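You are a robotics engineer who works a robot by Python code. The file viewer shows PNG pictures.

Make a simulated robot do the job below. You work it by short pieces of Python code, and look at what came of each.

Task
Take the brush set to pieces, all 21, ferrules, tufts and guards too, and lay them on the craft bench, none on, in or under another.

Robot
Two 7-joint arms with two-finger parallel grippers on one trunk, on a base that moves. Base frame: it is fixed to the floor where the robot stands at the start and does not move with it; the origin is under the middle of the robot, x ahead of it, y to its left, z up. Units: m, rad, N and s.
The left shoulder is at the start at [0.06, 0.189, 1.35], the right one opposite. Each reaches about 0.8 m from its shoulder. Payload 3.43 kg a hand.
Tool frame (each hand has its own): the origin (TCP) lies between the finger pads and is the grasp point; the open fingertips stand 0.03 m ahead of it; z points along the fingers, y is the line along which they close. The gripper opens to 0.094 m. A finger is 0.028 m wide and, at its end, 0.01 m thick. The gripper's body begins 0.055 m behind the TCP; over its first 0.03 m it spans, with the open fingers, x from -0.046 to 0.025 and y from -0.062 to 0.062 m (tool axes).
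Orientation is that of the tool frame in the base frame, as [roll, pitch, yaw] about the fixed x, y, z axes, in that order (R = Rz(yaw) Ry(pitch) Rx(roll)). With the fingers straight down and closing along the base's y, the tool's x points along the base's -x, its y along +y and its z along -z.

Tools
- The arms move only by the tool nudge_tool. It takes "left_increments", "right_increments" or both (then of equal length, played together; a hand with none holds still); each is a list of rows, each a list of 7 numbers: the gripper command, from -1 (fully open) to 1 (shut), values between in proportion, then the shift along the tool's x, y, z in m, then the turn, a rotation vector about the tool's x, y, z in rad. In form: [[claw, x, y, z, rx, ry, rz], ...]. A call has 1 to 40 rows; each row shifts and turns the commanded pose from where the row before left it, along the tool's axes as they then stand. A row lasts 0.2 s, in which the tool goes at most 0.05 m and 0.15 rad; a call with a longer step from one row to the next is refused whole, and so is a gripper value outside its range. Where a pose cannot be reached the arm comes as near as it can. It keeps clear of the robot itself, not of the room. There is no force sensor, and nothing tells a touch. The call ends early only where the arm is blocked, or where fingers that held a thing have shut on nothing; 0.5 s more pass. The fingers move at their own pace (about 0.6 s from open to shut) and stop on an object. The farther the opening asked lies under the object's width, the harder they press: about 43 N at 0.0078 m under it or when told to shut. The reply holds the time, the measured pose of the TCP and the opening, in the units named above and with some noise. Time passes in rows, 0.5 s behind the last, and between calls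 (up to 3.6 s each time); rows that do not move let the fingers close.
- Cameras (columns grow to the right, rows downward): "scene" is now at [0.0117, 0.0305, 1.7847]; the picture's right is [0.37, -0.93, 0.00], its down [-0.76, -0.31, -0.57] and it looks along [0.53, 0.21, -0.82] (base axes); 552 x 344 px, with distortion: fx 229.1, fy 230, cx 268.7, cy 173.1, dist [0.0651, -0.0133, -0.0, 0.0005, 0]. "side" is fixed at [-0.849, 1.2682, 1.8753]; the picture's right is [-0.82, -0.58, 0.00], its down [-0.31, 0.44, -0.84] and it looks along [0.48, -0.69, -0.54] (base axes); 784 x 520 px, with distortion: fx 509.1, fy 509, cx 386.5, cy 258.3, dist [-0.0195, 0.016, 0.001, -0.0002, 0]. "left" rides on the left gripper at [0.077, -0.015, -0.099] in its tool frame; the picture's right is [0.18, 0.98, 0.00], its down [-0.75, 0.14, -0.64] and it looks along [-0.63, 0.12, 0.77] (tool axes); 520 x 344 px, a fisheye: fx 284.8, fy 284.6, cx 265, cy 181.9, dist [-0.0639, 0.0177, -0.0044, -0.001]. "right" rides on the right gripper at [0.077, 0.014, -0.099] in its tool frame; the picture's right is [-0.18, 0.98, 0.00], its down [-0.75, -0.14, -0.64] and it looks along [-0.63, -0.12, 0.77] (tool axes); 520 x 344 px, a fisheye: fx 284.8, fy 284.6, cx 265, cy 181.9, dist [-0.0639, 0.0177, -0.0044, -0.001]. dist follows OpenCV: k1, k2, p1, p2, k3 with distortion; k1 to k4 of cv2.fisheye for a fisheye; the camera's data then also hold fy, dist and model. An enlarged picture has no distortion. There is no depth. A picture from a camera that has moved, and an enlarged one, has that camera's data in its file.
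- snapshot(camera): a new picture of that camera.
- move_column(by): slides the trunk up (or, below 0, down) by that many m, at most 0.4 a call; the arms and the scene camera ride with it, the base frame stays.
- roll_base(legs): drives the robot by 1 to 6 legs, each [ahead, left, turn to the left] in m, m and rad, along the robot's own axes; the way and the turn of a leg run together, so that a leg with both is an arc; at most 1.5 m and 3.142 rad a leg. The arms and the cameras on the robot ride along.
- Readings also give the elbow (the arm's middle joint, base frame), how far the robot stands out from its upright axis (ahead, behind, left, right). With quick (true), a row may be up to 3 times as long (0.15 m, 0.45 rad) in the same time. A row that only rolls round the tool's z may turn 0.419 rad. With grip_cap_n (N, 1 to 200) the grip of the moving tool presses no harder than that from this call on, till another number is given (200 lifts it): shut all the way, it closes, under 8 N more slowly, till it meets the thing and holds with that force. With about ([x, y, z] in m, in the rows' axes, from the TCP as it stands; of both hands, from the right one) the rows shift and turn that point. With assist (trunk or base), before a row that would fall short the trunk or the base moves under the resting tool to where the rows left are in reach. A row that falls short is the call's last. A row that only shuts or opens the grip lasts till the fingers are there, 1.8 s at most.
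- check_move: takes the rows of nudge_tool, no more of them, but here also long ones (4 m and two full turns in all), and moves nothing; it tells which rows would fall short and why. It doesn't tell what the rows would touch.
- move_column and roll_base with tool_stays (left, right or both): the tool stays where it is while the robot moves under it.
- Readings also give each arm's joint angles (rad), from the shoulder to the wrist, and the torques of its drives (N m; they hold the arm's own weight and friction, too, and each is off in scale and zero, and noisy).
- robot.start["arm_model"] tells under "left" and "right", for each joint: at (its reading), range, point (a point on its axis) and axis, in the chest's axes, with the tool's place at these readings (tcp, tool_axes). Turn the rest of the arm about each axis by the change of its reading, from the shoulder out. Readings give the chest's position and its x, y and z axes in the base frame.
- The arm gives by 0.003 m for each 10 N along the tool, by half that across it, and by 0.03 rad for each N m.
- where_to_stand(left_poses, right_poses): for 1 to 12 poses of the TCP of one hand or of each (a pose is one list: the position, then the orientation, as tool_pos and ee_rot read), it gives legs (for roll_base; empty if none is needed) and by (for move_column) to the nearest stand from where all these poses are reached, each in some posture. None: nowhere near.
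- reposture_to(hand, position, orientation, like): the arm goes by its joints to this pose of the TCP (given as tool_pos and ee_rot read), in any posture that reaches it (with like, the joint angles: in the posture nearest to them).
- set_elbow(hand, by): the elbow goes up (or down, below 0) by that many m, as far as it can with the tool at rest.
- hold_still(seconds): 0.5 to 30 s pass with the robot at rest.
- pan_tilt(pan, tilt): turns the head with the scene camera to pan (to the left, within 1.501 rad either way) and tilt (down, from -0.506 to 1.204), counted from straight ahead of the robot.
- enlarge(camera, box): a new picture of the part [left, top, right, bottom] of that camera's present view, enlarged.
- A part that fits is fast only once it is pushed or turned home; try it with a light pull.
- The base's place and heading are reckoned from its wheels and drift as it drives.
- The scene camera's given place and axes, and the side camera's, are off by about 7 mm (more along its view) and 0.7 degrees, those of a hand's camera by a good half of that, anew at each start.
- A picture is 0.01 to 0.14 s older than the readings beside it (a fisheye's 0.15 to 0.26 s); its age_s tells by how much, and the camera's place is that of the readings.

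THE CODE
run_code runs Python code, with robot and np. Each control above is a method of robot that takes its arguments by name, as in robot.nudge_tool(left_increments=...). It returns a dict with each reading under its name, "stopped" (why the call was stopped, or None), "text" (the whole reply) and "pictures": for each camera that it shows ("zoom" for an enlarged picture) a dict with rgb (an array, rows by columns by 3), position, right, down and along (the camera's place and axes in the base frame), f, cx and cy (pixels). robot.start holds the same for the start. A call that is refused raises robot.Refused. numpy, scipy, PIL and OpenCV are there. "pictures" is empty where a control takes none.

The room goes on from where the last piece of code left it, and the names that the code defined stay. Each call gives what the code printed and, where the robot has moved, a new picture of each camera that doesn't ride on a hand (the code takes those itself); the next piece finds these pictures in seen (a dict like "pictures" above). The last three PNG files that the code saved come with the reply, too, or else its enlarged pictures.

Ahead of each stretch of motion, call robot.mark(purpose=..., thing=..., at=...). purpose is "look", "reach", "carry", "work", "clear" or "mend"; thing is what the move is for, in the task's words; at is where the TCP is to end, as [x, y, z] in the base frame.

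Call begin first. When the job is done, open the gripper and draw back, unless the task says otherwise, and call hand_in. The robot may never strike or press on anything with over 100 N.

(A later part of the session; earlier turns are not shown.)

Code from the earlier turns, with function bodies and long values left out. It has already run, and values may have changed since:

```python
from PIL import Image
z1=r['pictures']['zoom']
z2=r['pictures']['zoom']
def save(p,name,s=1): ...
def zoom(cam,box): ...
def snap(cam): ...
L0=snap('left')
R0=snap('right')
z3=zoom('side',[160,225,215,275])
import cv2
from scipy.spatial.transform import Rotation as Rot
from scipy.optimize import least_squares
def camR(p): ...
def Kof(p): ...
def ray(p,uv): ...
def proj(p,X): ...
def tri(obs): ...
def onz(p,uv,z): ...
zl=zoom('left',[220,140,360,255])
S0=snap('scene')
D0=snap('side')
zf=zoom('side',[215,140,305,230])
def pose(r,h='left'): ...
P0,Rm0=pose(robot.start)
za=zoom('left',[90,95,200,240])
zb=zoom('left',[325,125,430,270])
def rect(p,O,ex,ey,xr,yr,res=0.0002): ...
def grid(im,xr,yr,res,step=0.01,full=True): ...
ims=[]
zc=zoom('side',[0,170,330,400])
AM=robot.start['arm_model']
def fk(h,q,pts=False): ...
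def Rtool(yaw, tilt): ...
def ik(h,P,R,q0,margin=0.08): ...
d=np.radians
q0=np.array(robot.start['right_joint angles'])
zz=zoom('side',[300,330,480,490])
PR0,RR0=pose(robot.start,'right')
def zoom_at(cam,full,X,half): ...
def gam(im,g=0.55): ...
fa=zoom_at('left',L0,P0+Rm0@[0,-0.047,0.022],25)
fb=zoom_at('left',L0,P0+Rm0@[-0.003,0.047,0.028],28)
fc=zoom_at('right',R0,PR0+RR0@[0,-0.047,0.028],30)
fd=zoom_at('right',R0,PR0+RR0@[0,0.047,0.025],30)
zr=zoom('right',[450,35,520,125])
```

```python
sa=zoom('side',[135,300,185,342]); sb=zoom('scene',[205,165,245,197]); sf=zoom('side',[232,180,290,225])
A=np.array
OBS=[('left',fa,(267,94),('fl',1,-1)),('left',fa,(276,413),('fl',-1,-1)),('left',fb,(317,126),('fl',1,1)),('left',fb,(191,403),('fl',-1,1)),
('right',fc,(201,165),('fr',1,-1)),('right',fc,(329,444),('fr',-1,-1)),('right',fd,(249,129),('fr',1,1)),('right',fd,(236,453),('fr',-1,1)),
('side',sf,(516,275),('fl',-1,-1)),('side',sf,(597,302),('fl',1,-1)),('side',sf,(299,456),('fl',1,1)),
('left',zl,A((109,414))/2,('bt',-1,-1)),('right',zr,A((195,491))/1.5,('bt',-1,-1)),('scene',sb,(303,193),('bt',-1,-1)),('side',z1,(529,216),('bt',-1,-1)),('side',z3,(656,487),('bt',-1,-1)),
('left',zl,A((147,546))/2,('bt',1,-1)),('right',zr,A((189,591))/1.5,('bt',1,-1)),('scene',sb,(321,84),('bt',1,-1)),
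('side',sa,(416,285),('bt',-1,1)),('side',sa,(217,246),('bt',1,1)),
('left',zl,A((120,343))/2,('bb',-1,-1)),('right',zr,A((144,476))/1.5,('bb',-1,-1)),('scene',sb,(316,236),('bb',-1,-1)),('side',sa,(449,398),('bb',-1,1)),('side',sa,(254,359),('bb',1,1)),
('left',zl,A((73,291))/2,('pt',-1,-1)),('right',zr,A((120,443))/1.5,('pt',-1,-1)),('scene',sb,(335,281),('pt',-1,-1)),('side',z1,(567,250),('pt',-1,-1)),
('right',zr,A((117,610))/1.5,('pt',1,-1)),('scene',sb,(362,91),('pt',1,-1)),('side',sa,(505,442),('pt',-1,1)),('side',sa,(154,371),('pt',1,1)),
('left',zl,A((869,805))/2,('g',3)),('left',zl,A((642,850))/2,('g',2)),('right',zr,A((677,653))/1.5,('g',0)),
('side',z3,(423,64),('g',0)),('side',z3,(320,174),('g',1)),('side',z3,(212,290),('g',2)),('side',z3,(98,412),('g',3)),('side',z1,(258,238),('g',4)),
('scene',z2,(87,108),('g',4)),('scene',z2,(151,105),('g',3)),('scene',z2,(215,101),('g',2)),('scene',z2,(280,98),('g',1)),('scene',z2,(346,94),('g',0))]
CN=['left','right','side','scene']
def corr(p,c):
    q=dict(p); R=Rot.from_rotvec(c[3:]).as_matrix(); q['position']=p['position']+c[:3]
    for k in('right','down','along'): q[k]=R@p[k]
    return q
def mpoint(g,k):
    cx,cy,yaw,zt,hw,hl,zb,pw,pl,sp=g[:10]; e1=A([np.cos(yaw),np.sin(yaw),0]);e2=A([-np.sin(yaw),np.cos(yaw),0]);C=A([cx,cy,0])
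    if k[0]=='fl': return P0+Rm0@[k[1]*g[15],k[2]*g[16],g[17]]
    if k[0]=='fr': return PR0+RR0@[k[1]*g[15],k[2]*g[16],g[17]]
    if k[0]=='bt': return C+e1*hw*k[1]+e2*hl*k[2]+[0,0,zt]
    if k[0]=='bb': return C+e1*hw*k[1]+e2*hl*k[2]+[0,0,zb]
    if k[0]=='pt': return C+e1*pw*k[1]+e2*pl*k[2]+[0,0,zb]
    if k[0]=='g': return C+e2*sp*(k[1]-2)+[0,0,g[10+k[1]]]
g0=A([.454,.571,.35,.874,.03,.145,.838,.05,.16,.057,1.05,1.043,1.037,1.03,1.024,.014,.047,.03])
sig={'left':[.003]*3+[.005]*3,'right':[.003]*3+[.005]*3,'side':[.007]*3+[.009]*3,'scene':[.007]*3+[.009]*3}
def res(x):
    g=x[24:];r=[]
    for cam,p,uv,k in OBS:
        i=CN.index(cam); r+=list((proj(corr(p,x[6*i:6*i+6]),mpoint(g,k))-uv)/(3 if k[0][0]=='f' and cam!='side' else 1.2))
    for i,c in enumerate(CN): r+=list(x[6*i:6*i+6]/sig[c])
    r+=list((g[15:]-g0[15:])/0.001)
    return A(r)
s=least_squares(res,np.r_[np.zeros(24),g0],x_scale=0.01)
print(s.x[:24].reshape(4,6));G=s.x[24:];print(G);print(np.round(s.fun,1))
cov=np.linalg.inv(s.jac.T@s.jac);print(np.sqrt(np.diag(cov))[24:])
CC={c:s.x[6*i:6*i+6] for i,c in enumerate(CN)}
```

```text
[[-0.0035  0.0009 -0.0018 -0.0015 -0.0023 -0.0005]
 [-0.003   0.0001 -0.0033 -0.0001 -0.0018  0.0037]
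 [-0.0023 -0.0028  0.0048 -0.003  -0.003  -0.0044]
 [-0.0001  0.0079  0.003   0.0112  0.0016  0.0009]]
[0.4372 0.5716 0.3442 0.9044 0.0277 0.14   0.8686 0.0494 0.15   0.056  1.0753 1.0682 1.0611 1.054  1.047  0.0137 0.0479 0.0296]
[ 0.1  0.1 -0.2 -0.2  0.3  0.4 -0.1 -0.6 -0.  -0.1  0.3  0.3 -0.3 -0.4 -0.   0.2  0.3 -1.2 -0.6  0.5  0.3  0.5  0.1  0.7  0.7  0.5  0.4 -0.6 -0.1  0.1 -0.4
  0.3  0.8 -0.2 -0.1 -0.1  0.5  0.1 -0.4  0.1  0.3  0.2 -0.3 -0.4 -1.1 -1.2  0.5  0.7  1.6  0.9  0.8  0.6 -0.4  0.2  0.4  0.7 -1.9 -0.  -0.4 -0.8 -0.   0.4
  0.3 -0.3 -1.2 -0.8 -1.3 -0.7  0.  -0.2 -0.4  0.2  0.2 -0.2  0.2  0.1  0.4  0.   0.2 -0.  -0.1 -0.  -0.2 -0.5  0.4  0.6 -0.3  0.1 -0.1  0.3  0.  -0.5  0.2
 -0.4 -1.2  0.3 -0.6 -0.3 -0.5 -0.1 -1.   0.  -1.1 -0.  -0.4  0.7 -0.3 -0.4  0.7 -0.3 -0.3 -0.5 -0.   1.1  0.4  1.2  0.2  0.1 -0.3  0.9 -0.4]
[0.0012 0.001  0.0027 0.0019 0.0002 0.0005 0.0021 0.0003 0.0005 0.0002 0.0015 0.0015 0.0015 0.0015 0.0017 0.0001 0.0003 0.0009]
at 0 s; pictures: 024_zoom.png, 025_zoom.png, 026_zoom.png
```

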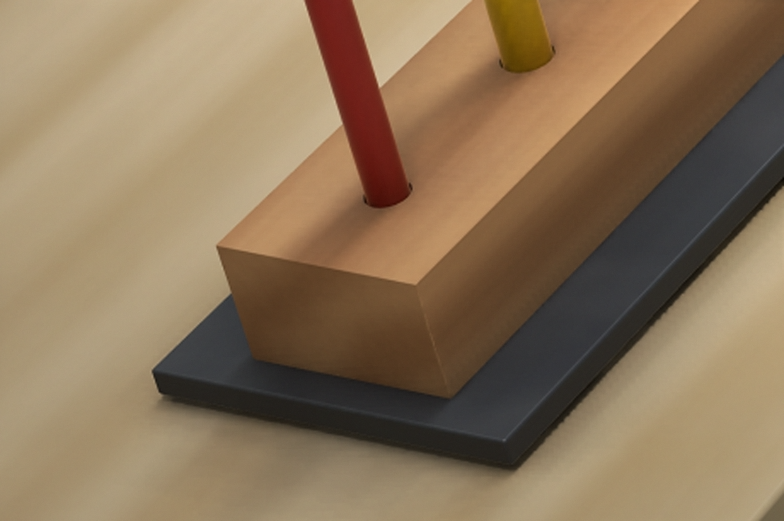

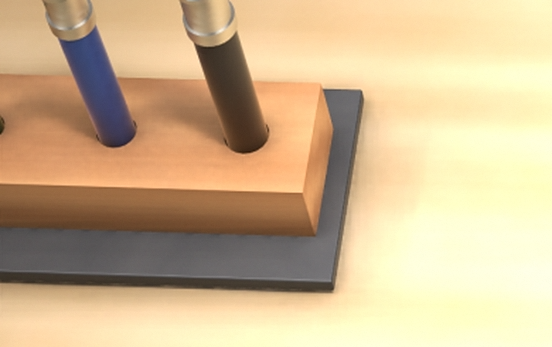

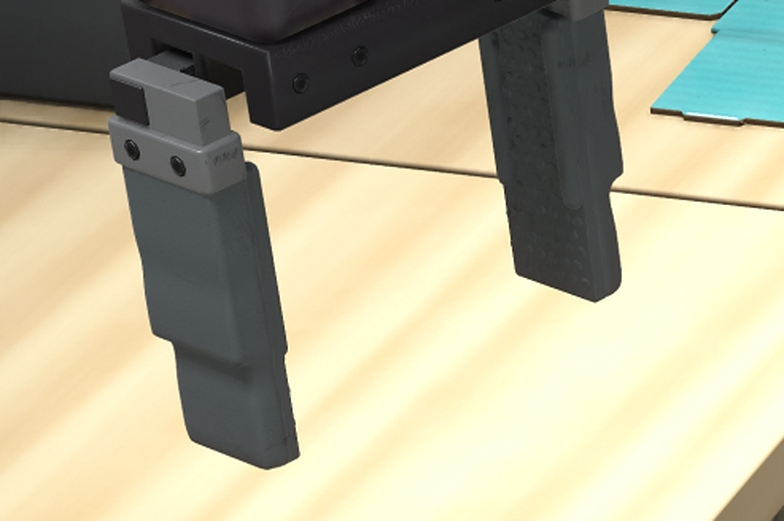

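```python
YAW=G[2];U=A([np.cos(YAW),np.sin(YAW),0]);V=A([-np.sin(YAW),np.cos(YAW),0]);Z=A([0,0,1.])
names=['black','blue','green','yellow','red']
BR=[mpoint(G,('g',i))*[1,1,0] for i in range(5)]
Dc=corr(D0,CC['side'])
def side_at(X,half): return corr(zoom_at('side',Dc,X,half),CC['side'])
ims=[]
for i in range(5):
    p=side_at(BR[i]+[0,0,1.02],40)
    dd=BR[i]-p['position'];dd[2]=0;dd/=np.linalg.norm(dd);ex=np.cross(dd,Z)
    ims.append(grid(rect(p,BR[i],ex,Z,(-.018,.018),(.965,1.09),.00013),(-.018,.018),(.965,1.09),.00013,0.005,False))
save(np.hstack(ims),'a.png')
for uv in [(5,357),(153,386),(311,199),(217,187)]:
    X=onz(Dc,uv,0.86);print(X@U,X@V)
print([ (round(b@U,4),round(b@V,4)) for b in BR])
sac=corr(sa,CC['side'])
for dz in (0,.006,.008,.01): print(dz,proj(sac,mpoint(G,('pt',-1,1))-[0,0,dz]),proj(sac,mpoint(G,('pt',1,1))-[0,0,dz]))
zfc=corr(zf,CC['side'])
for uv in [(566,151),(527,202),(527,121),(487,171)]:
    dr=ray(zfc,uv);t=((P0+Rm0@[0,-0.017,0])[1]-zfc['position'][1])/dr[1];print((zfc['position']+t*dr-P0)@Rm0)
# bench corner seen by side and left hand
Xc=onz(Dc,(153,386),0.86)
c1=side_at(Xc,25);c2=corr(zoom_at('left',L0,Xc,20),CC['left'])
save(c1,'b.png');save(c2,'c.png')
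```

```text
0.9616485449138671 0.7360332455475285
0.48114232006871493 0.71942323410649
0.5065601233406789 -0.4443597966052647
0.9893529751828466 -0.4488050435677938
[(np.float64(0.6045), np.float64(0.2786)), (np.float64(0.6045), np.float64(0.3346)), (np.float64(0.6045), np.float64(0.3906)), (np.float64(0.6045), np.float64(0.4466)), (np.float64(0.6045), np.float64(0.5026))]
0 [503.5598 441.0662] [152.4841 370.1858]
0.006 [509.3292 459.9221] [158.9107 388.9223]
0.008 [511.2469 466.1894] [161.0469 395.1503]
0.01 [513.1618 472.4479] [163.1801 401.3696]
[ 0.1092 -0.0173 -0.1234]
[ 0.081  -0.0172 -0.0926]
[ 0.087  -0.0173 -0.1321]
[ 0.0575 -0.0172 -0.1017]
at 0 s; pictures: a.png, b.png, c.png
```

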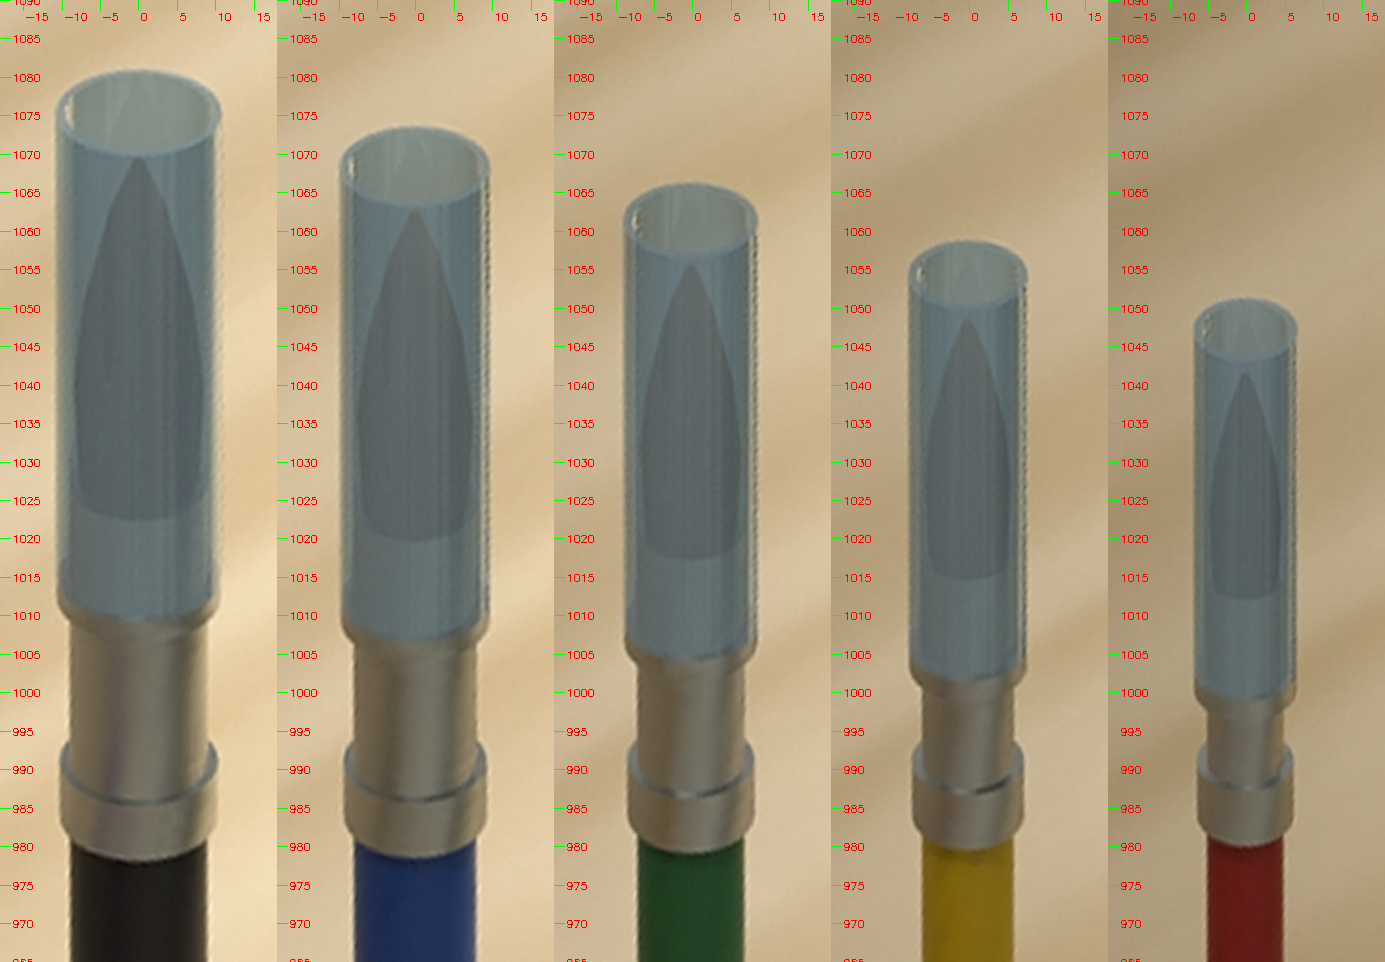

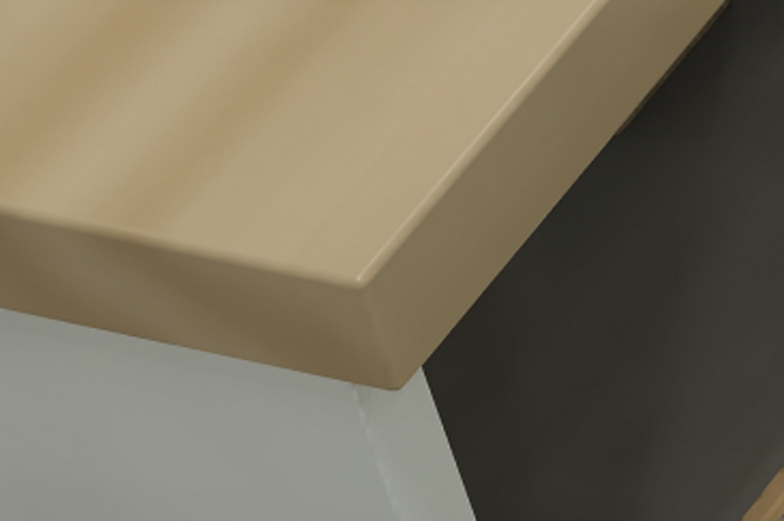

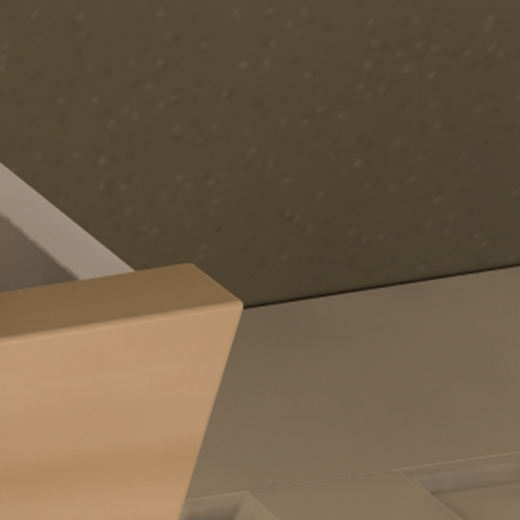

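```python
print(tri([(c1,(362,288)),(c2,(244,304))]))
ZB=0.8606
def uv(u,v,z=0): return U*u+V*v+Z*z
def spec(i,kind):
    dh=0.018-0.002*i; ft=1.027-0.003*i
    if kind=='guard': return dict(d=dh+0.0034,zg=ft+0.020-0.0015*i,tilt=0,lift=(1.070-0.007*i)-(ft-0.012)+0.015,at=uv(0.72,0.185-0.046*i))
    if kind=='tuft': return dict(d=0.0166-0.0019*i,zg=ft+0.0165,tilt=0,lift=0.035,at=uv(0.638,0.185-0.046*i))
    if kind=='ferrule': return dict(d=dh+0.003,zg=1.0015-0.0005*i,tilt=0,lift=0.04,at=uv(0.562,0.185-0.046*i))
    if kind=='handle': return dict(d=dh,zg=0.968,tilt=d(11),lift=0.055,at=uv(0.645,-0.048-0.041*i+0.0*i))
basexy=A([0.185,-0.11,0])
for cz in (1.35,1.28):
  print(cz)
  for i in (0,2,4):
    for k in ('guard','ferrule','handle'):
        sp=spec(i,k);Rg=Rtool(YAW+d(45),sp['tilt']);Pg=BR[i]+Z*sp['zg']-Rg[:,2]*0.022
        Rp=Rtool(YAW,sp['tilt']+np.pi/2);Pp=sp['at']+Z*(ZB+0.009)-Rp[:,2]*0.022
        q,e=ik('left',Pg-basexy-Z*cz,Rg,A([1.1,1,.5,1.5,0,-1.4,0]));q2,e2=ik('left',Pp-basexy-Z*cz,Rp,A([.3,1,.5,1,0,.5,0]))
        print(i,k,np.round(q,2),round(e,4),np.round(q2,2),round(e2,4))
```

```text
(array([0.2136, 0.8445, 0.8579]), array([0.0008, 0.0008]))
1.35
0 guard [ 0.94  1.21  0.76  1.51  0.2  -1.89  0.06] 0.0 [ 0.74  1.54  0.27  0.64  0.    0.69 -0.4 ] 0.0
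0 ferrule [ 0.94  1.39  0.7   1.36  0.2  -1.87  0.06] 0.0 [ 0.91  1.05  0.76  1.16  0.    0.17 -0.57] 0.0001
0 handle [ 0.94  1.37  0.68  1.4   0.18 -1.68  0.06] 0.0 [0.26 1.26 0.53 0.95 0.03 0.58 0.06] 0.0
2 guard [ 1.25  1.3   0.58  1.34 -0.12 -1.66 -0.01] 0.0 [ 0.56  1.4   0.41  0.78  0.    0.56 -0.22] 0.0
2 ferrule [ 1.25  1.46  0.54  1.22 -0.12 -1.64 -0.01] 0.0 [ 0.67  1.06  0.69  1.4  -0.17 -0.   -0.16] 0.0001
2 handle [ 1.25  1.43  0.52  1.26 -0.12 -1.45 -0.01] 0.0 [0.07 1.32 0.48 0.9  0.09 0.63 0.2 ] 0.0
4 guard [ 1.42  1.51  0.34  1.05 -0.3  -1.34  0.07] 0.0 [ 0.37  1.35  0.46  0.83  0.    0.51 -0.02] 0.0
4 ferrule [ 1.42  1.64  0.29  0.95 -0.31 -1.32  0.08] 0.0 [ 0.38  0.97  0.86  1.33 -0.05 -0.02  0.01] 0.0001
4 handle [ 1.42  1.6   0.28  0.99 -0.32 -1.13  0.08] 0.0 [-0.09  1.43  0.37  0.78  0.12  0.74  0.34] 0.0
1.28
0 guard [ 0.94  0.95  0.78  1.74  0.2  -1.89  0.06] 0.0 [ 0.74  1.25  0.39  0.83  0.    0.68 -0.4 ] 0.0
0 ferrule [ 0.94  1.11  0.77  1.59  0.2  -1.9   0.06] 0.0 [ 0.91  0.81  0.77  1.36  0.    0.21 -0.57] 0.0001
0 handle [ 0.94  1.1   0.74  1.64  0.18 -1.7   0.06] 0.0 [0.26 1.01 0.58 1.13 0.03 0.61 0.06] 0.0
2 guard [ 1.25  1.05  0.62  1.55 -0.12 -1.65 -0.01] 0.0 [ 0.56  1.13  0.49  0.95  0.    0.57 -0.22] 0.0
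2 ferrule [ 1.25  1.18  0.61  1.44 -0.12 -1.66 -0.01] 0.0 [ 0.67  0.73  0.85  1.47  0.01  0.09 -0.33] 0.0001
2 handle [ 1.25  1.16  0.58  1.48 -0.12 -1.46 -0.01] 0.0 [0.07 1.06 0.54 1.07 0.09 0.65 0.2 ] 0.0
4 guard [ 1.42  1.24  0.42  1.27 -0.3  -1.36  0.07] 0.0 [ 0.37  1.09  0.53  1.    0.    0.53 -0.02] 0.0
4 ferrule [ 1.42  1.35  0.39  1.18 -0.3  -1.36  0.07] 0.0 [ 0.38  0.7   0.88  1.52  0.02  0.04 -0.06] 0.0
4 handle [ 1.42  1.32  0.38  1.22 -0.31 -1.16  0.07] 0.0 [-0.09  1.16  0.46  0.96  0.12  0.75  0.34] 0.0
at 0 s; pictures: none, as the robot has not moved
```

```python
robot.mark(purpose='reach',thing='brush set',at=list(P0+[0.19,-0.108,0]))
r=robot.roll_base(legs=[[0.19,-0.108,0.0]]);print(r['text'])
last=r
def toolcal(cam,P,R):
    c=CC[cam]; return np.r_[R.T@c[:3],R.T@c[3:]]
TC={'left':toolcal('left',P0,Rm0),'right':toolcal('right',PR0,RR0)}
L1=snap('left');save(L1,'a.png',2)
```

```text
time: 2.3
left_tool_pos: [0.3328, 0.3305, 1.2632]
left_ee_rot: [-3.14, -0.002, -3.14]
left_opening: 0.094
left_joint angles: [1.25, 0.017, 0.168, 2.281, 0.0, 0.677, -1.25]
left_joint torques: [-0.4, -6.46, -6.09, -3.72, -0.03, -0.01, -0.09]
left_elbow: [0.2723, 0.1433, 1.6583]
right_tool_pos: [0.5398, -0.0994, 1.2692]
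right_ee_rot: [-3.139, 0.0, -3.14]
right_opening: 0.0942
right_joint angles: [-0.597, 0.265, 0.105, 1.97, 0.0, 0.801, 0.597]
right_joint torques: [-0.23, -9.71, -7.18, -3.89, 0.07, 0.03, 0.03]
right_elbow: [0.3594, -0.2252, 1.6388]
trunk travel left (down, up): [-0.922, 0.068]
robot x, y, heading: [0.1954, -0.1114, 0.005]
stands out: [0.405, 0.259, 0.501, 0.279]
chest position: [0.1917, -0.107, 1.3497]
chest axes: [[1.0, 0.0026, -0.0008], [-0.0026, 1.0, -0.0007], [0.0008, 0.0007, 1.0]]
head pan, tilt: [0.382, 0.965]
at 2 s; pictures: scene, side, a.png
```

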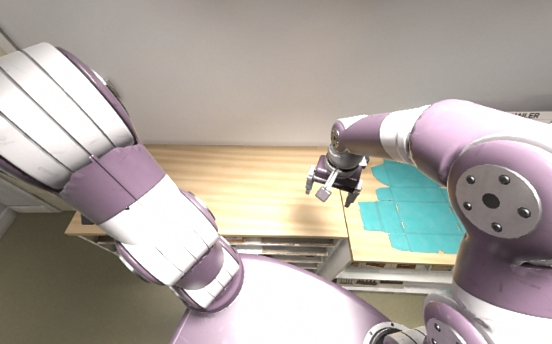

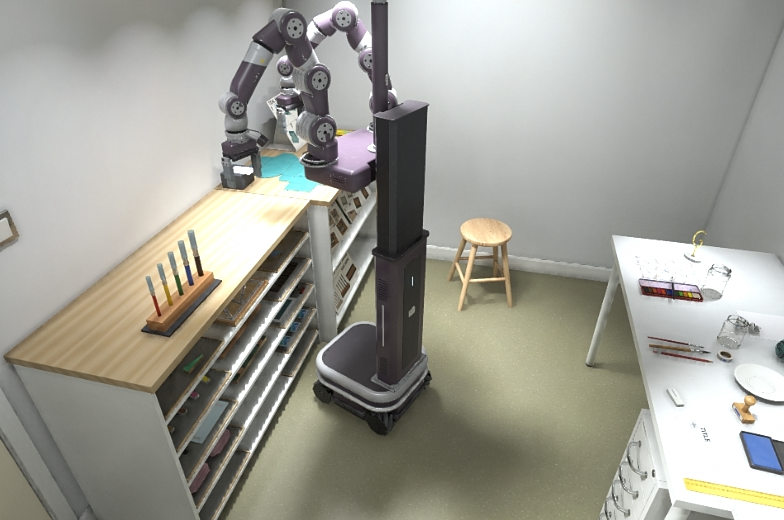

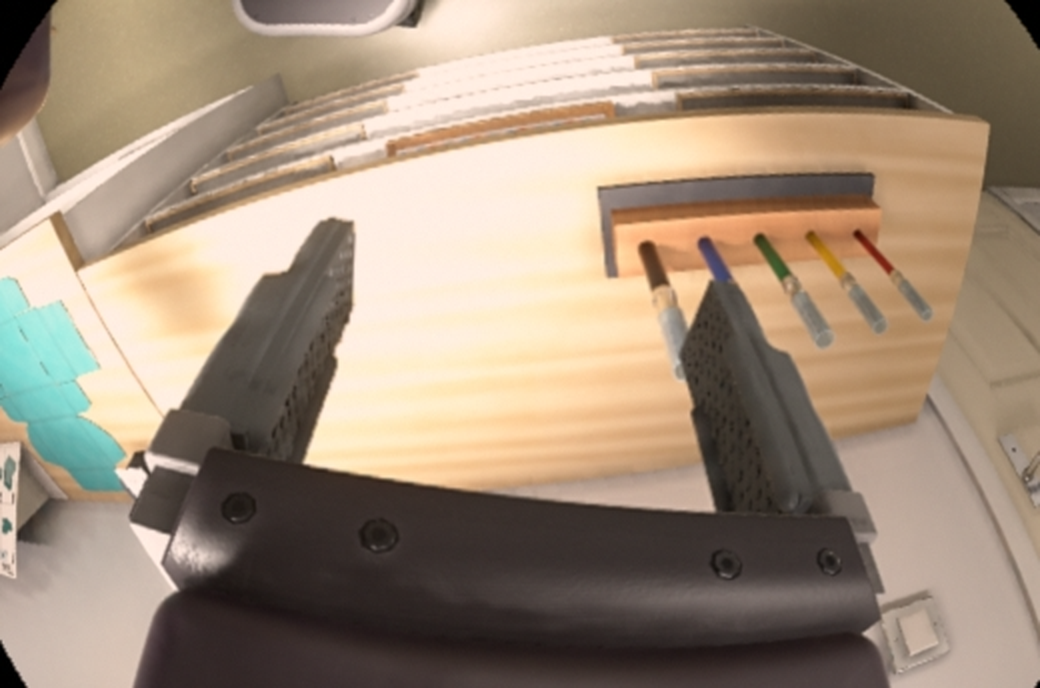

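```python
P1,Rm1=pose(last)
def hcorr(p,R,h='left'):
    t=TC[h]; return corr(p,np.r_[R@t[:3],R@t[3:]])
for k in range(3):
    rr=robot.snapshot(camera='left');print(rr.keys() if k==0 else '',rr['pictures']['left']['position'],rr['pictures']['left']['along'])
m1=zoom('left',[285,78,365,158]);m2=zoom('left',[385,80,480,180])
def overlay(p,pts,s=2):
    im=np.array(Image.fromarray(p['rgb']).resize((p['rgb'].shape[1]*s,p['rgb'].shape[0]*s),Image.LANCZOS))
    for X in pts:
        u=(proj(p,X)+0.5)*s-0.5
        if np.all(np.abs(u)<5000): cv2.drawMarker(im,(int(round(u[0])),int(round(u[1]))),(0,255,0),cv2.MARKER_CROSS,9,1)
    return im
keys=[(a,b,c) for a in('bt','pt') for b in(-1,1) for c in(-1,1)]+[('g',i) for i in range(5)]
save(overlay(hcorr(m1,Rm1),[mpoint(G,k) for k in keys]),'a.png');save(overlay(hcorr(m2,Rm1),[mpoint(G,k) for k in keys]),'b.png')
def tips(P,R,op): return [P+R@[a*0.0137,b*(op/2+0.0009),0.0296] for a in(-1,1) for b in(-1,1)]
m3=zoom_at('side',Dc,P1,30);save(overlay(corr(m3,CC['side']),tips(P1,Rm1,0.094),1),'c.png')
```

```text
dict_keys(['stopped', 'text', 'taken', 'pictures']) [0.2574 0.3165 1.3632] [ 0.6284  0.1196 -0.7687]
 [0.2574 0.3165 1.3632] [ 0.6284  0.1196 -0.7687]
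 [0.2574 0.3165 1.3632] [ 0.6284  0.1196 -0.7687]
at 2 s; pictures: a.png, b.png, c.png
```

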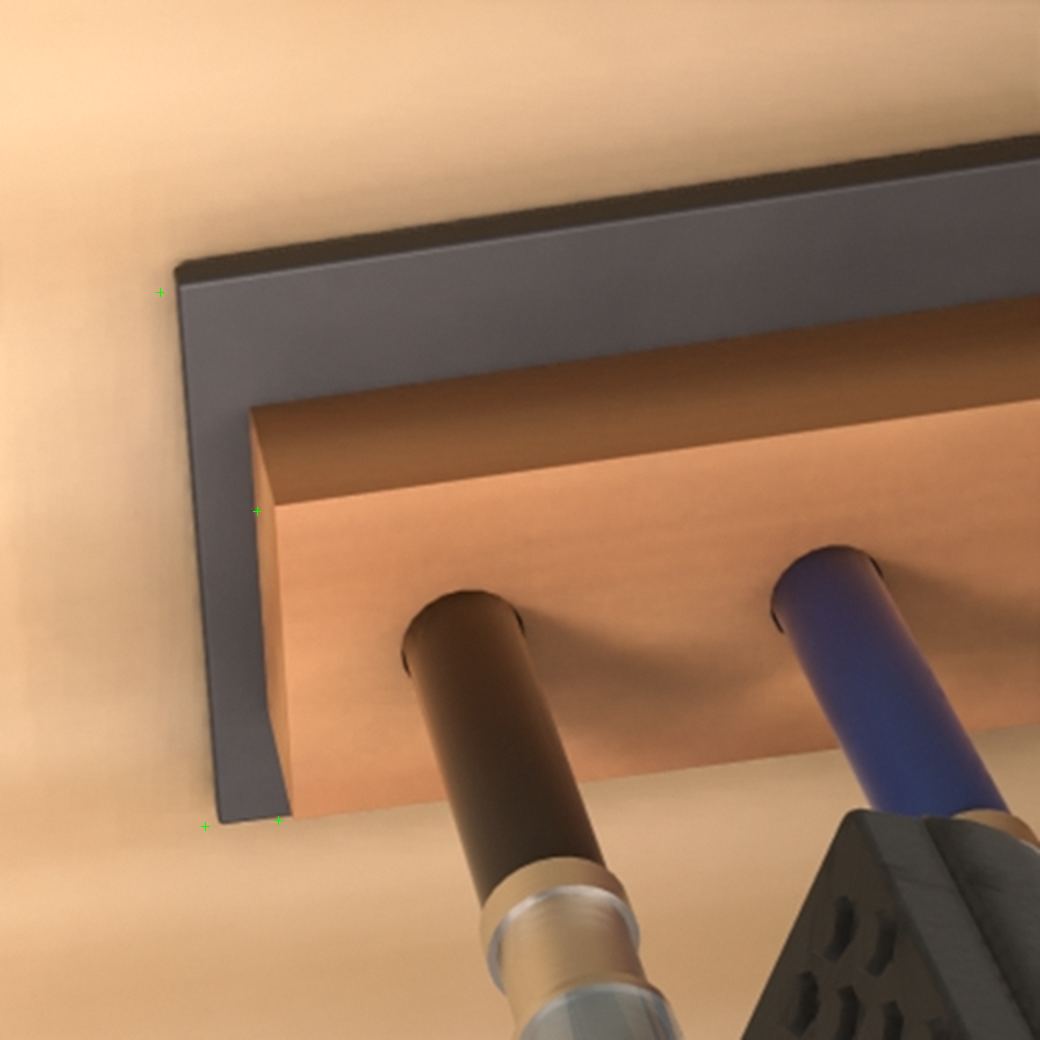

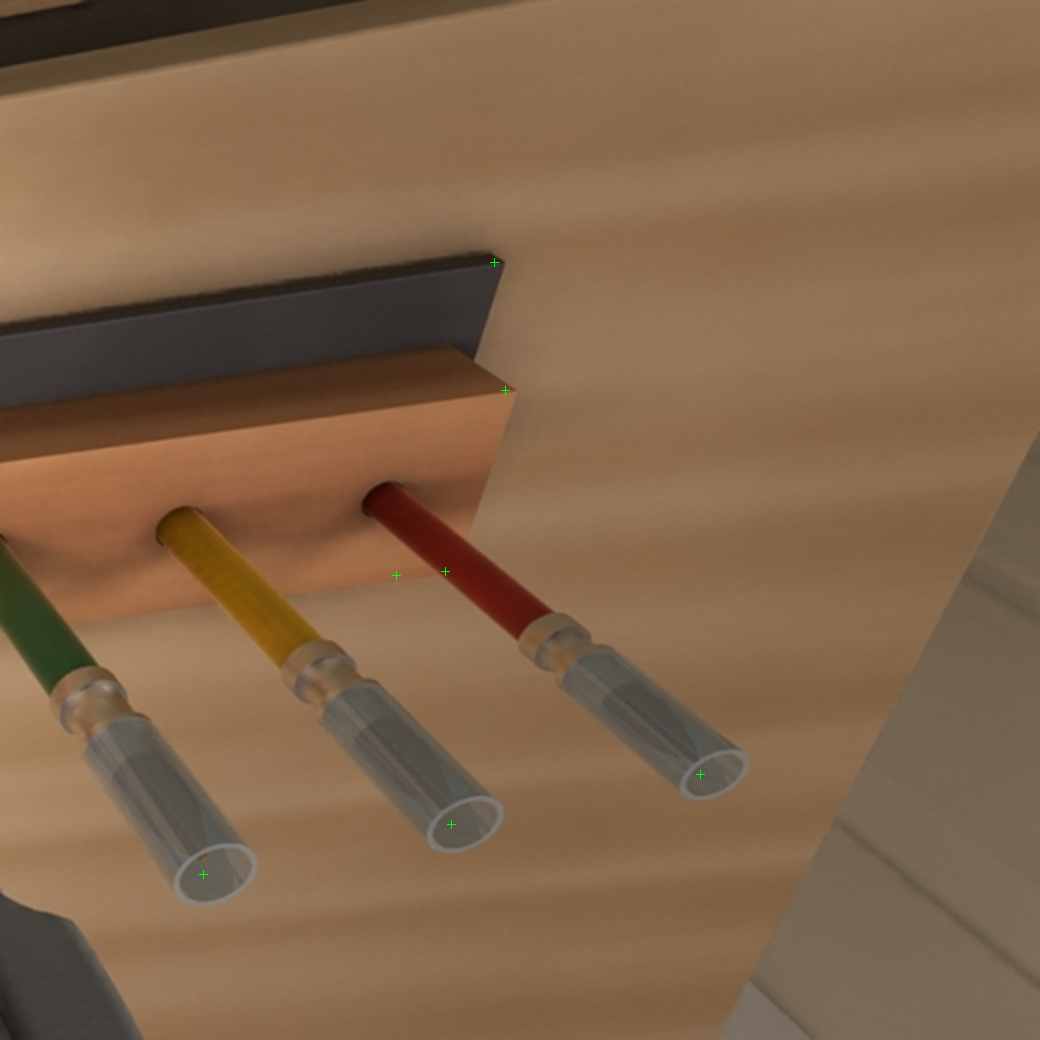

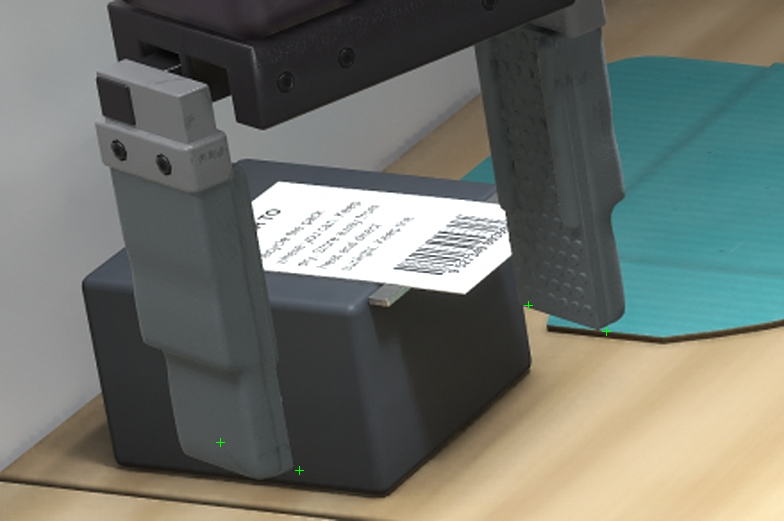

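```python
CMD=[P1.copy(),Rm1.copy(),0.094]
def ease(t,t0,t1,a=0.3):
    s=np.clip((t-t0)/(t1-t0),0,1);vm=1/(1-a)
    if s<a: return vm*s*s/(2*a)
    if s>1-a: return 1-vm*(1-s)**2/(2*a)
    return vm*(s-a/2)
def slerp(Ra,Rb,s): return Ra@Rot.from_rotvec(s*Rot.from_matrix(Ra.T@Rb).as_rotvec()).as_matrix()
def claw(op): return float(np.clip(1-op/0.047,-1,1))
def rows_of(path):
    P,R=CMD[0],CMD[1];rows=[]
    for p,r_,op in path:
        dp=R.T@(p-P);dr=Rot.from_matrix(R.T@r_).as_rotvec()
        dp[np.abs(dp)<1e-9]=0;dr[np.abs(dr)<1e-9]=0
        rows.append([claw(op)]+[float(x) for x in dp]+[float(x) for x in dr]);P,R=p,r_
    return rows
HULL=A([[x,y,z] for x,z in[(0.112,-0.123),(0.084,-0.088),(0.088,-0.14)] for y in(-0.04,0.005)]+[[x,y,z] for x in(-0.046,0.03) for y in(-0.065,0.065) for z in(-0.055,-0.11)]+[[0.055,0,-0.205],[-0.055,0,-0.205]])
def lowest(path): return min(((HULL@r_.T)+p)[:,2].min() for p,r_,_ in path)
LOG=[]
def play(path,check=True,**kw):
    global last
    rows=rows_of(path);a=A(rows)
    assert np.linalg.norm(a[:,1:4],axis=1).max()<=0.05 and np.linalg.norm(a[:,4:],axis=1).max()<=0.15,(np.linalg.norm(a[:,1:4],axis=1).max(),np.linalg.norm(a[:,4:],axis=1).max())
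    assert lowest(path)>ZB+0.02,lowest(path)
    r=robot.nudge_tool(left_increments=rows,**kw);last=r
    CMD[:]=[path[-1][0].copy(),path[-1][1].copy(),path[-1][2]]
    P,R=pose(r);LOG.append((CMD[0].copy(),CMD[1].copy(),r))
    print('t',r['time'],'err mm',np.round((P-CMD[0])*1000,1),'mrad',np.round(Rot.from_matrix(R@CMD[1].T).as_rotvec()*1000),'open',r['left_opening'],'tq',r['left_joint torques'],'stop',r['stopped'])
    if r['stopped']: print(r['text']); raise RuntimeError('stopped')
    return r
AY=YAW+d(45)
Rg=Rtool(AY,d(4));Pg=BR[0]+Z*1.047-Rg[:,2]*0.055
Pa,Ra,oa=CMD
path=[(Pa+(Pg-Pa)*A([ease(t,0.4,3.4),ease(t,0.4,3.4),ease(t,0,3.2)]),slerp(Ra,Rg,ease(t,0,3.3,0.22)),0.094+(0.046-0.094)*ease(t,0.2,1.4)) for t in np.arange(1,18)*0.2]
c=robot.check_move(left_increments=rows_of(path));print(c['text'],c.keys())
```

```text
left hand would fall short: row 7, 8, 9, 10, 11, 12, 13, 14, 15, 16 (row 7: joint 2, 7 at its end (1 is at the shoulder); short by 0.005 m and 0.035 rad; another posture of the arm reaches the last pose; with assist the robot looks for a place from which the rows are in reach) dict_keys(['stopped', 'text', 'left hand would fall short', 'pictures'])
at 2 s; pictures: scene, side
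```

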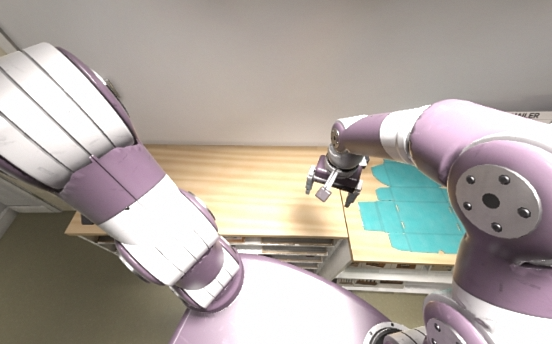

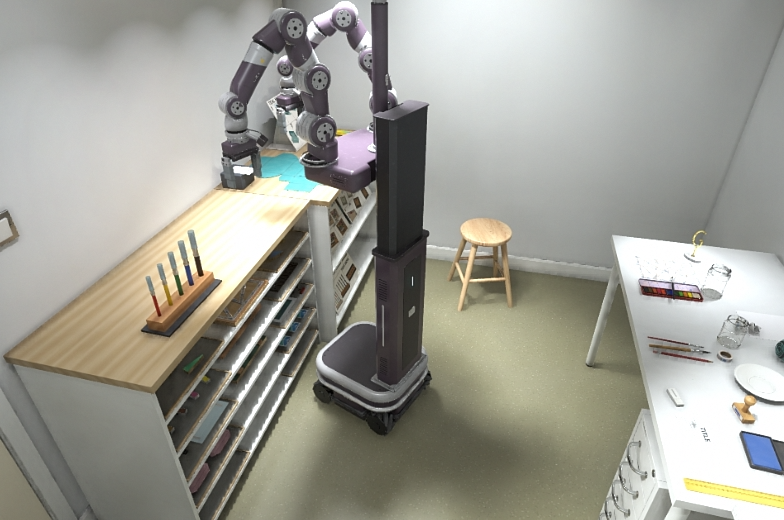

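```python
def yt(R):
    yaw=np.arctan2(-R[0,1],R[1,1]); f=A([np.cos(yaw),np.sin(yaw),0]); return yaw,np.arctan2(-R[2,2],R[:,2]@f)
def iktrace(path,step=2):
    q=A(last['left_joint angles']);ch=A(last['chest position'])
    for n,(p,r_,o) in enumerate(path):
        q,e=ik('left',p-ch,r_,q,0.02)
        if n%step==0 or n==len(path)-1: print(n+1,np.round(p,3),np.round(q,2),round(e,4))
Rg=Rtool(AY,d(7));Pg=BR[0]+Z*1.047-Rg[:,2]*0.052
path=[(Pa+(Pg-Pa)*A([ease(t,0,2.4),ease(t,0,2.4),ease(t,0,3.0)]),Rtool(AY*ease(t,0,2.4),np.pi/2+(d(7)-np.pi/2)*ease(t,0.4,4.0,0.25)),0.094+(0.046-0.094)*ease(t,0.2,1.4)) for t in np.arange(1,21)*0.2]
iktrace(path);print(np.linalg.norm(A(rows_of(path))[:,4:],axis=1).max())
c=robot.check_move(left_increments=rows_of(path));print(c['text'])
```

```text
1 [0.335 0.332 1.261] [ 1.25  0.03  0.17  2.27 -0.    0.66 -1.23] 0.0
3 [0.351 0.344 1.243] [ 1.22  0.1   0.2   2.23  0.02  0.61 -1.06] 0.0
5 [0.379 0.364 1.208] [ 1.2   0.21  0.25  2.18  0.18  0.43 -0.93] 0.0
7 [0.407 0.386 1.168] [ 1.18  0.09  0.68  1.96  0.74  0.2  -1.19] 0.0001
9 [0.435 0.406 1.128] [ 1.09 -0.29  1.5   1.44  1.58  0.06 -1.69] 0.0004
11 [0.451 0.418 1.089] [ 1.12 -0.17  1.64  1.3   2.84  0.33 -2.87] 0.0321
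13 [0.453 0.42  1.062] [ 1.21  0.07  1.64  1.29  2.84  0.79 -2.98] 0.0523
15 [0.453 0.42  1.053] [ 1.22  0.2   1.64  1.19  2.84  0.94 -2.98] 0.0697
17 [0.453 0.42  1.053] [ 1.22  0.23  1.64  1.1   2.84  0.94 -2.98] 0.1042
19 [0.453 0.42  1.053] [ 1.22  0.26  1.64  1.04  2.84  0.94 -2.98] 0.1246
20 [0.453 0.42  1.053] [ 1.22  0.26  1.64  1.03  2.84  0.94 -2.98] 0.1272
0.1719872803974389
left hand would fall short: row 10, 11, 12, 13, 14, 15, 16, 17, 18, 19, 20 (row 10: joint 2 at its end (1 is at the shoulder); short by 0.021 m and 0.14 rad; another posture of the arm reaches the last pose; with assist the robot looks for a place from which the rows are in reach)
at 2 s; pictures: scene, side
```

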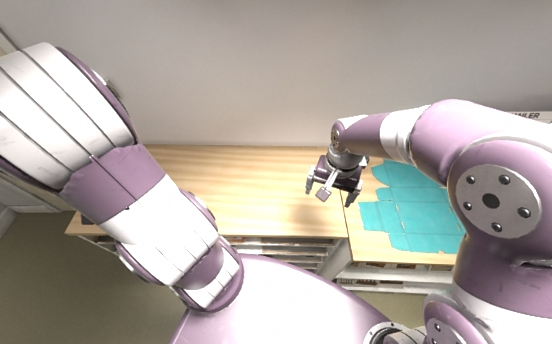

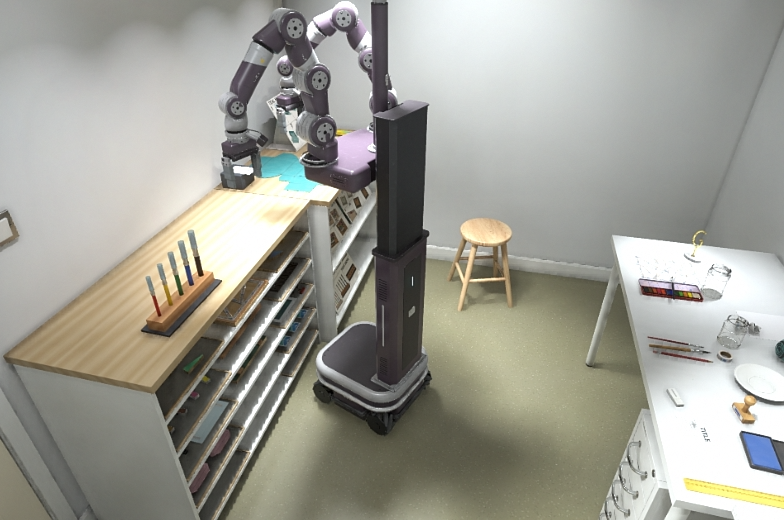

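```python
SH=A(last['chest position'])+A(last['chest axes']).T@A([0.0594,0.1873,0])
print(SH, np.arctan2(*(P1-SH)[1::-1]))
def az(P): return np.arctan2(P[1]-SH[1],P[0]-SH[0])
def decomp(P,R):
    e=Rot.from_matrix(Rtool(az(P),0).T@R).as_euler('YXZ'); return e  # tilt, out-of-plane, roll
def compose(P,e): return Rtool(az(P),0)@Rot.from_euler('YXZ',e).as_matrix()
def sm(x): x=np.clip(x,0,1); return x*x*(3-2*x)
def emix(ea,eb,s):
    e=ea+(eb-ea)*s
    def w(t_end,t):
        if t_end<d(45): return sm((d(50)-t)/(d(50)-t_end))
        if t_end>d(93): return sm((t-d(85))/(t_end-d(85)))
        return 0
    if (ea[0]<d(45))!=(eb[0]<d(45)): e[1]=ea[1]*w(ea[0],e[0])+eb[1]*w(eb[0],e[0])
    return e
def gyaw(i): return min(az(BR[i]),YAW+d(44))
Rg=Rtool(gyaw(0),d(7));Pg=BR[0]+Z*1.047-Rg[:,2]*0.052
ea,eb=decomp(Pa,Ra),decomp(Pg,Rg);print(ea,eb)
path=[]
for t in np.arange(1,19)*0.2:
    p=Pa+(Pg-Pa)*A([ease(t,0,2.8),ease(t,0,2.8),ease(t,0,3.0)])
    path.append((p,compose(p,emix(ea,eb,ease(t,0.1,3.6,0.22))),0.094+(0.046-0.094)*ease(t,0.2,1.4)))
iktrace(path);print(np.linalg.norm(A(rows_of(path))[:,4:],axis=1).max())
c=robot.check_move(left_increments=rows_of(path));print(c['text'])
```

```text
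[0.2506 0.0805 1.3495] 1.2532323644759351
[ 1.5729 -0.0014  1.2516] [ 0.1222  0.     -0.    ]
1 [0.334 0.332 1.261] [ 1.25  0.03  0.18  2.27 -0.    0.66 -1.25] 0.0
3 [0.346 0.34  1.243] [ 1.22  0.04  0.22  2.29  0.    0.5  -1.18] 0.0
5 [0.367 0.357 1.208] [ 1.17  0.08  0.33  2.33  0.    0.13 -1.02] 0.0
7 [0.391 0.376 1.168] [ 1.13  0.17  0.49  2.31 -0.   -0.32 -0.83] 0.0
9 [0.415 0.395 1.128] [ 1.09  0.32  0.68  2.2  -0.   -0.75 -0.65] 0.0
11 [0.436 0.412 1.089] [ 1.06  0.53  0.83  2.   -0.   -1.13 -0.47] 0.0
13 [0.448 0.42  1.062] [ 1.05  0.73  0.94  1.79 -0.   -1.44 -0.28] 0.0
15 [0.449 0.422 1.053] [ 1.05  0.89  1.01  1.62 -0.   -1.7  -0.11] 0.0
17 [0.449 0.422 1.053] [ 1.05  0.96  1.03  1.54 -0.   -1.82 -0.01] 0.0
18 [0.449 0.422 1.053] [ 1.05  0.97  1.03  1.52 -0.   -1.83 -0.  ] 0.0
0.13992634334555845
every row is in reach
at 2 s; pictures: scene, side
```

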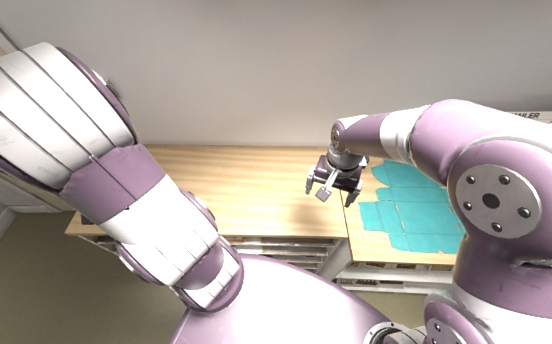

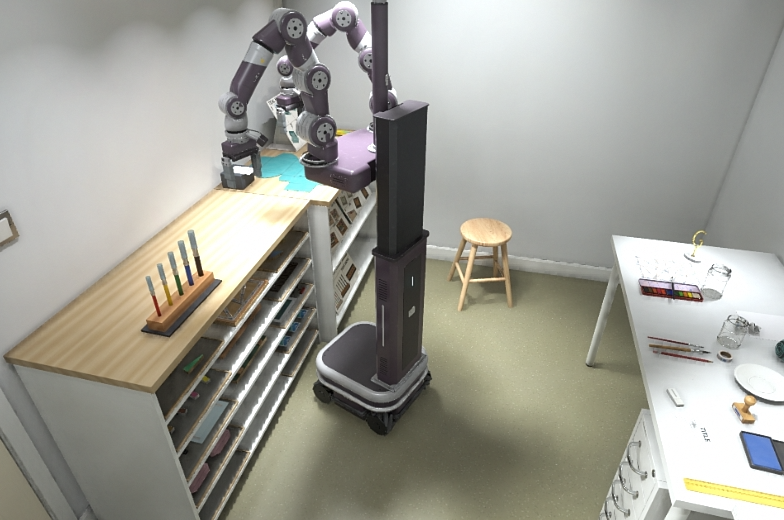

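```python
robot.mark(purpose='reach',thing='guard of the black brush',at=list(BR[0]+Z*1.047-Rg[:,2]*0.022))
r=play(path,grip_cap_n=22);print(r['text'])
P2,Rm2=pose(last)
L2=snap('left');save(overlay(hcorr(L2,Rm2),[mpoint(G,k) for k in keys]+[b+Z*0.984 for b in BR]+tips(P2,Rm2,last['left_opening'])),'a.png')
n3=zoom_at('side',Dc,P2+Rm2[:,2]*0.02,40);save(overlay(corr(n3,CC['side']),tips(P2,Rm2,last['left_opening']),1),'b.png')
```

```text
t 7.2 err mm [ 1.8 -0.6  1.3] mrad [ 0. -2. -5.] open 0.0476 tq [-0.82, -10.59, -4.89, -0.59, -0.02, -1.26, 0.01] stop None
time: 7.2
left_tool_pos: [0.4509, 0.421, 1.0546]
left_ee_rot: [-3.125, 1.45, -2.086]
left_opening: 0.0476
left_joint angles: [1.037, 0.707, 1.447, 1.216, 0.003, -1.681, 0.002]
left_joint torques: [-0.82, -10.59, -4.89, -0.59, -0.02, -1.26, 0.01]
left_elbow: [0.3603, 0.2674, 1.3503]
right_tool_pos: [0.5397, -0.0989, 1.2692]
right_ee_rot: [-3.14, -0.001, -3.138]
right_opening: 0.0942
right_joint angles: [-0.595, 0.358, -0.084, 2.072, 0.0, 0.798, 0.597]
right_joint torques: [-0.21, -9.89, -6.63, -4.08, 0.11, 0.09, 0.0]
right_elbow: [0.3605, -0.2231, 1.6393]
left joints allow a turn about the tool's z of: [2.967, -2.967]
trunk travel left (down, up): [-0.922, 0.068]
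robot x, y, heading: [0.1953, -0.1113, 0.005]
stands out: [0.404, 0.258, 0.573, 0.278]
chest position: [0.1925, -0.1057, 1.3467]
chest axes: [[1.0, 0.0027, -0.0008], [-0.0027, 1.0, -0.0014], [0.0008, 0.0014, 1.0]]
head pan, tilt: [0.382, 0.965]
at 7 s; pictures: scene, side, a.png, b.png
```

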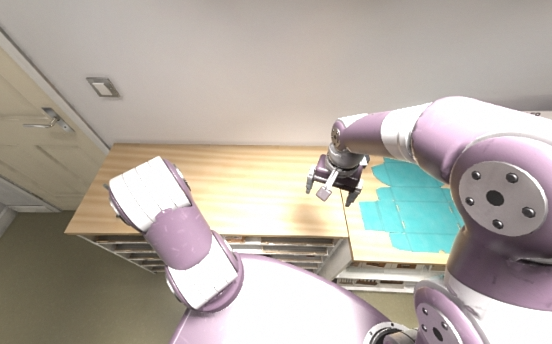

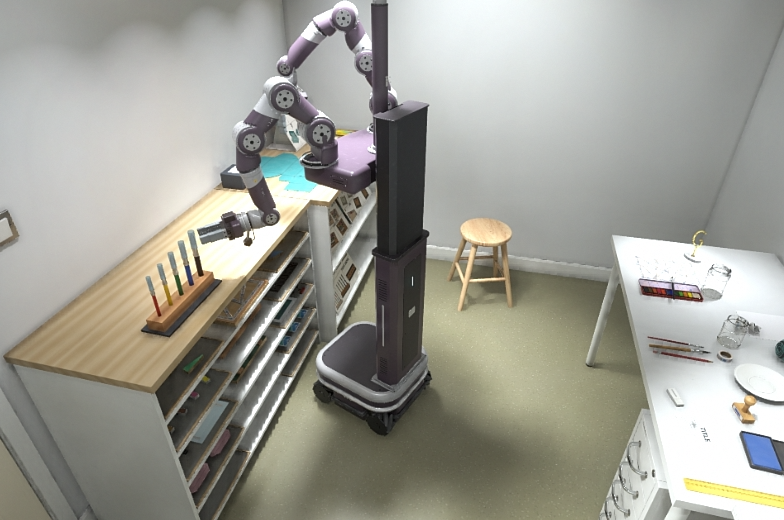

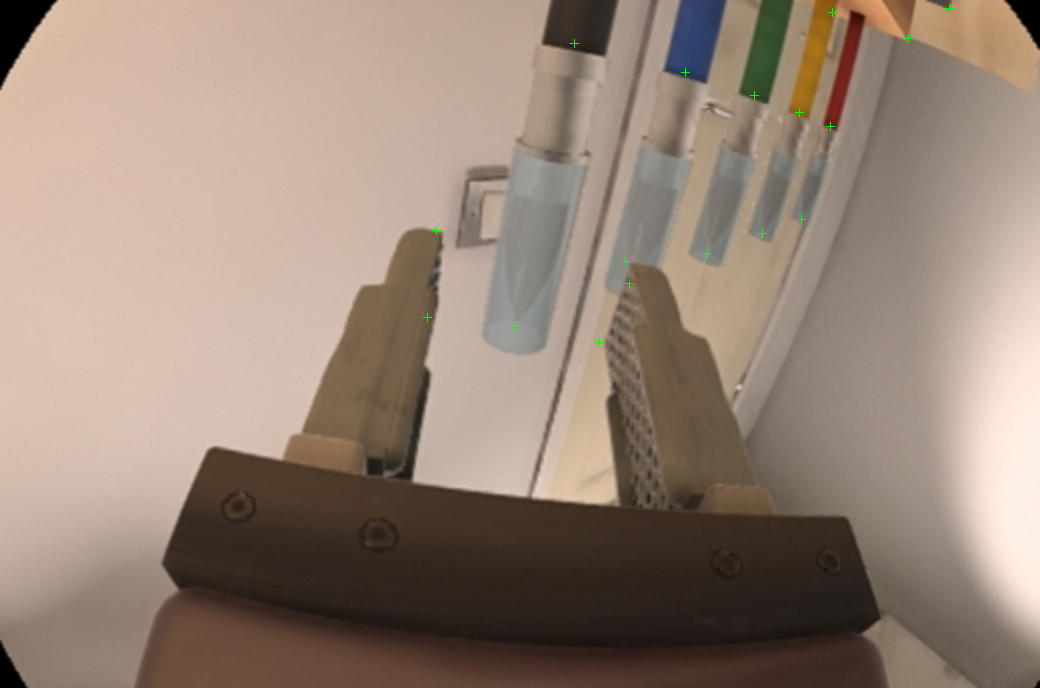

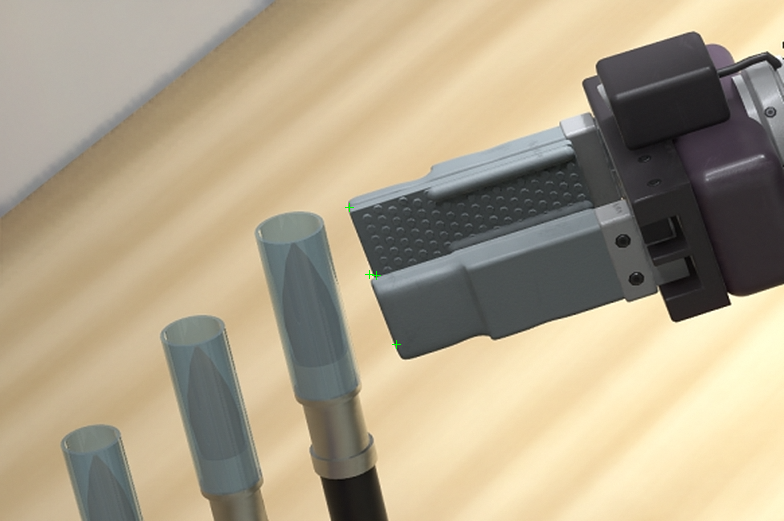

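```python
def ring(C,rad,n=36): a=np.linspace(0,2*np.pi,n);return C+rad*np.c_[np.cos(a),np.sin(a),0*a]
def overlay_lines(p,lines,s=2,g=1):
    im=np.array(Image.fromarray(gam(p['rgb'],g)).resize((p['rgb'].shape[1]*s,p['rgb'].shape[0]*s),Image.LANCZOS))
    for Ln in lines:
        u=(proj(p,Ln)+0.5)*s-0.5
        if np.all(np.abs(u)<5000): cv2.polylines(im,[np.round(u*8).astype(np.int32)],False,(0,255,0),1,cv2.LINE_AA,3)
    return im
def brush_rings(i,off=np.zeros(3)):
    dh=0.018-0.002*i
    return [ring(BR[i]+off+Z*G[10+i],dh/2+0.0017),ring(BR[i]+off+Z*0.9843,dh/2+0.0013),ring(BR[i]+off+Z*(1.0273-0.003*i),dh/2)]
n1=zoom('left',[215,10,345,185]);n2=zoom('left',[345,0,470,140])
LL=sum([brush_rings(i) for i in range(5)],[])
save(overlay_lines(hcorr(n1,Rm2),LL),'a.png');save(overlay_lines(hcorr(n2,Rm2),LL+[A([mpoint(G,('bt',-1,-1)),mpoint(G,('bt',1,-1)),mpoint(G,('bb',1,-1))])]),'b.png')
```

```text
at 7 s; pictures: a.png, b.png
```

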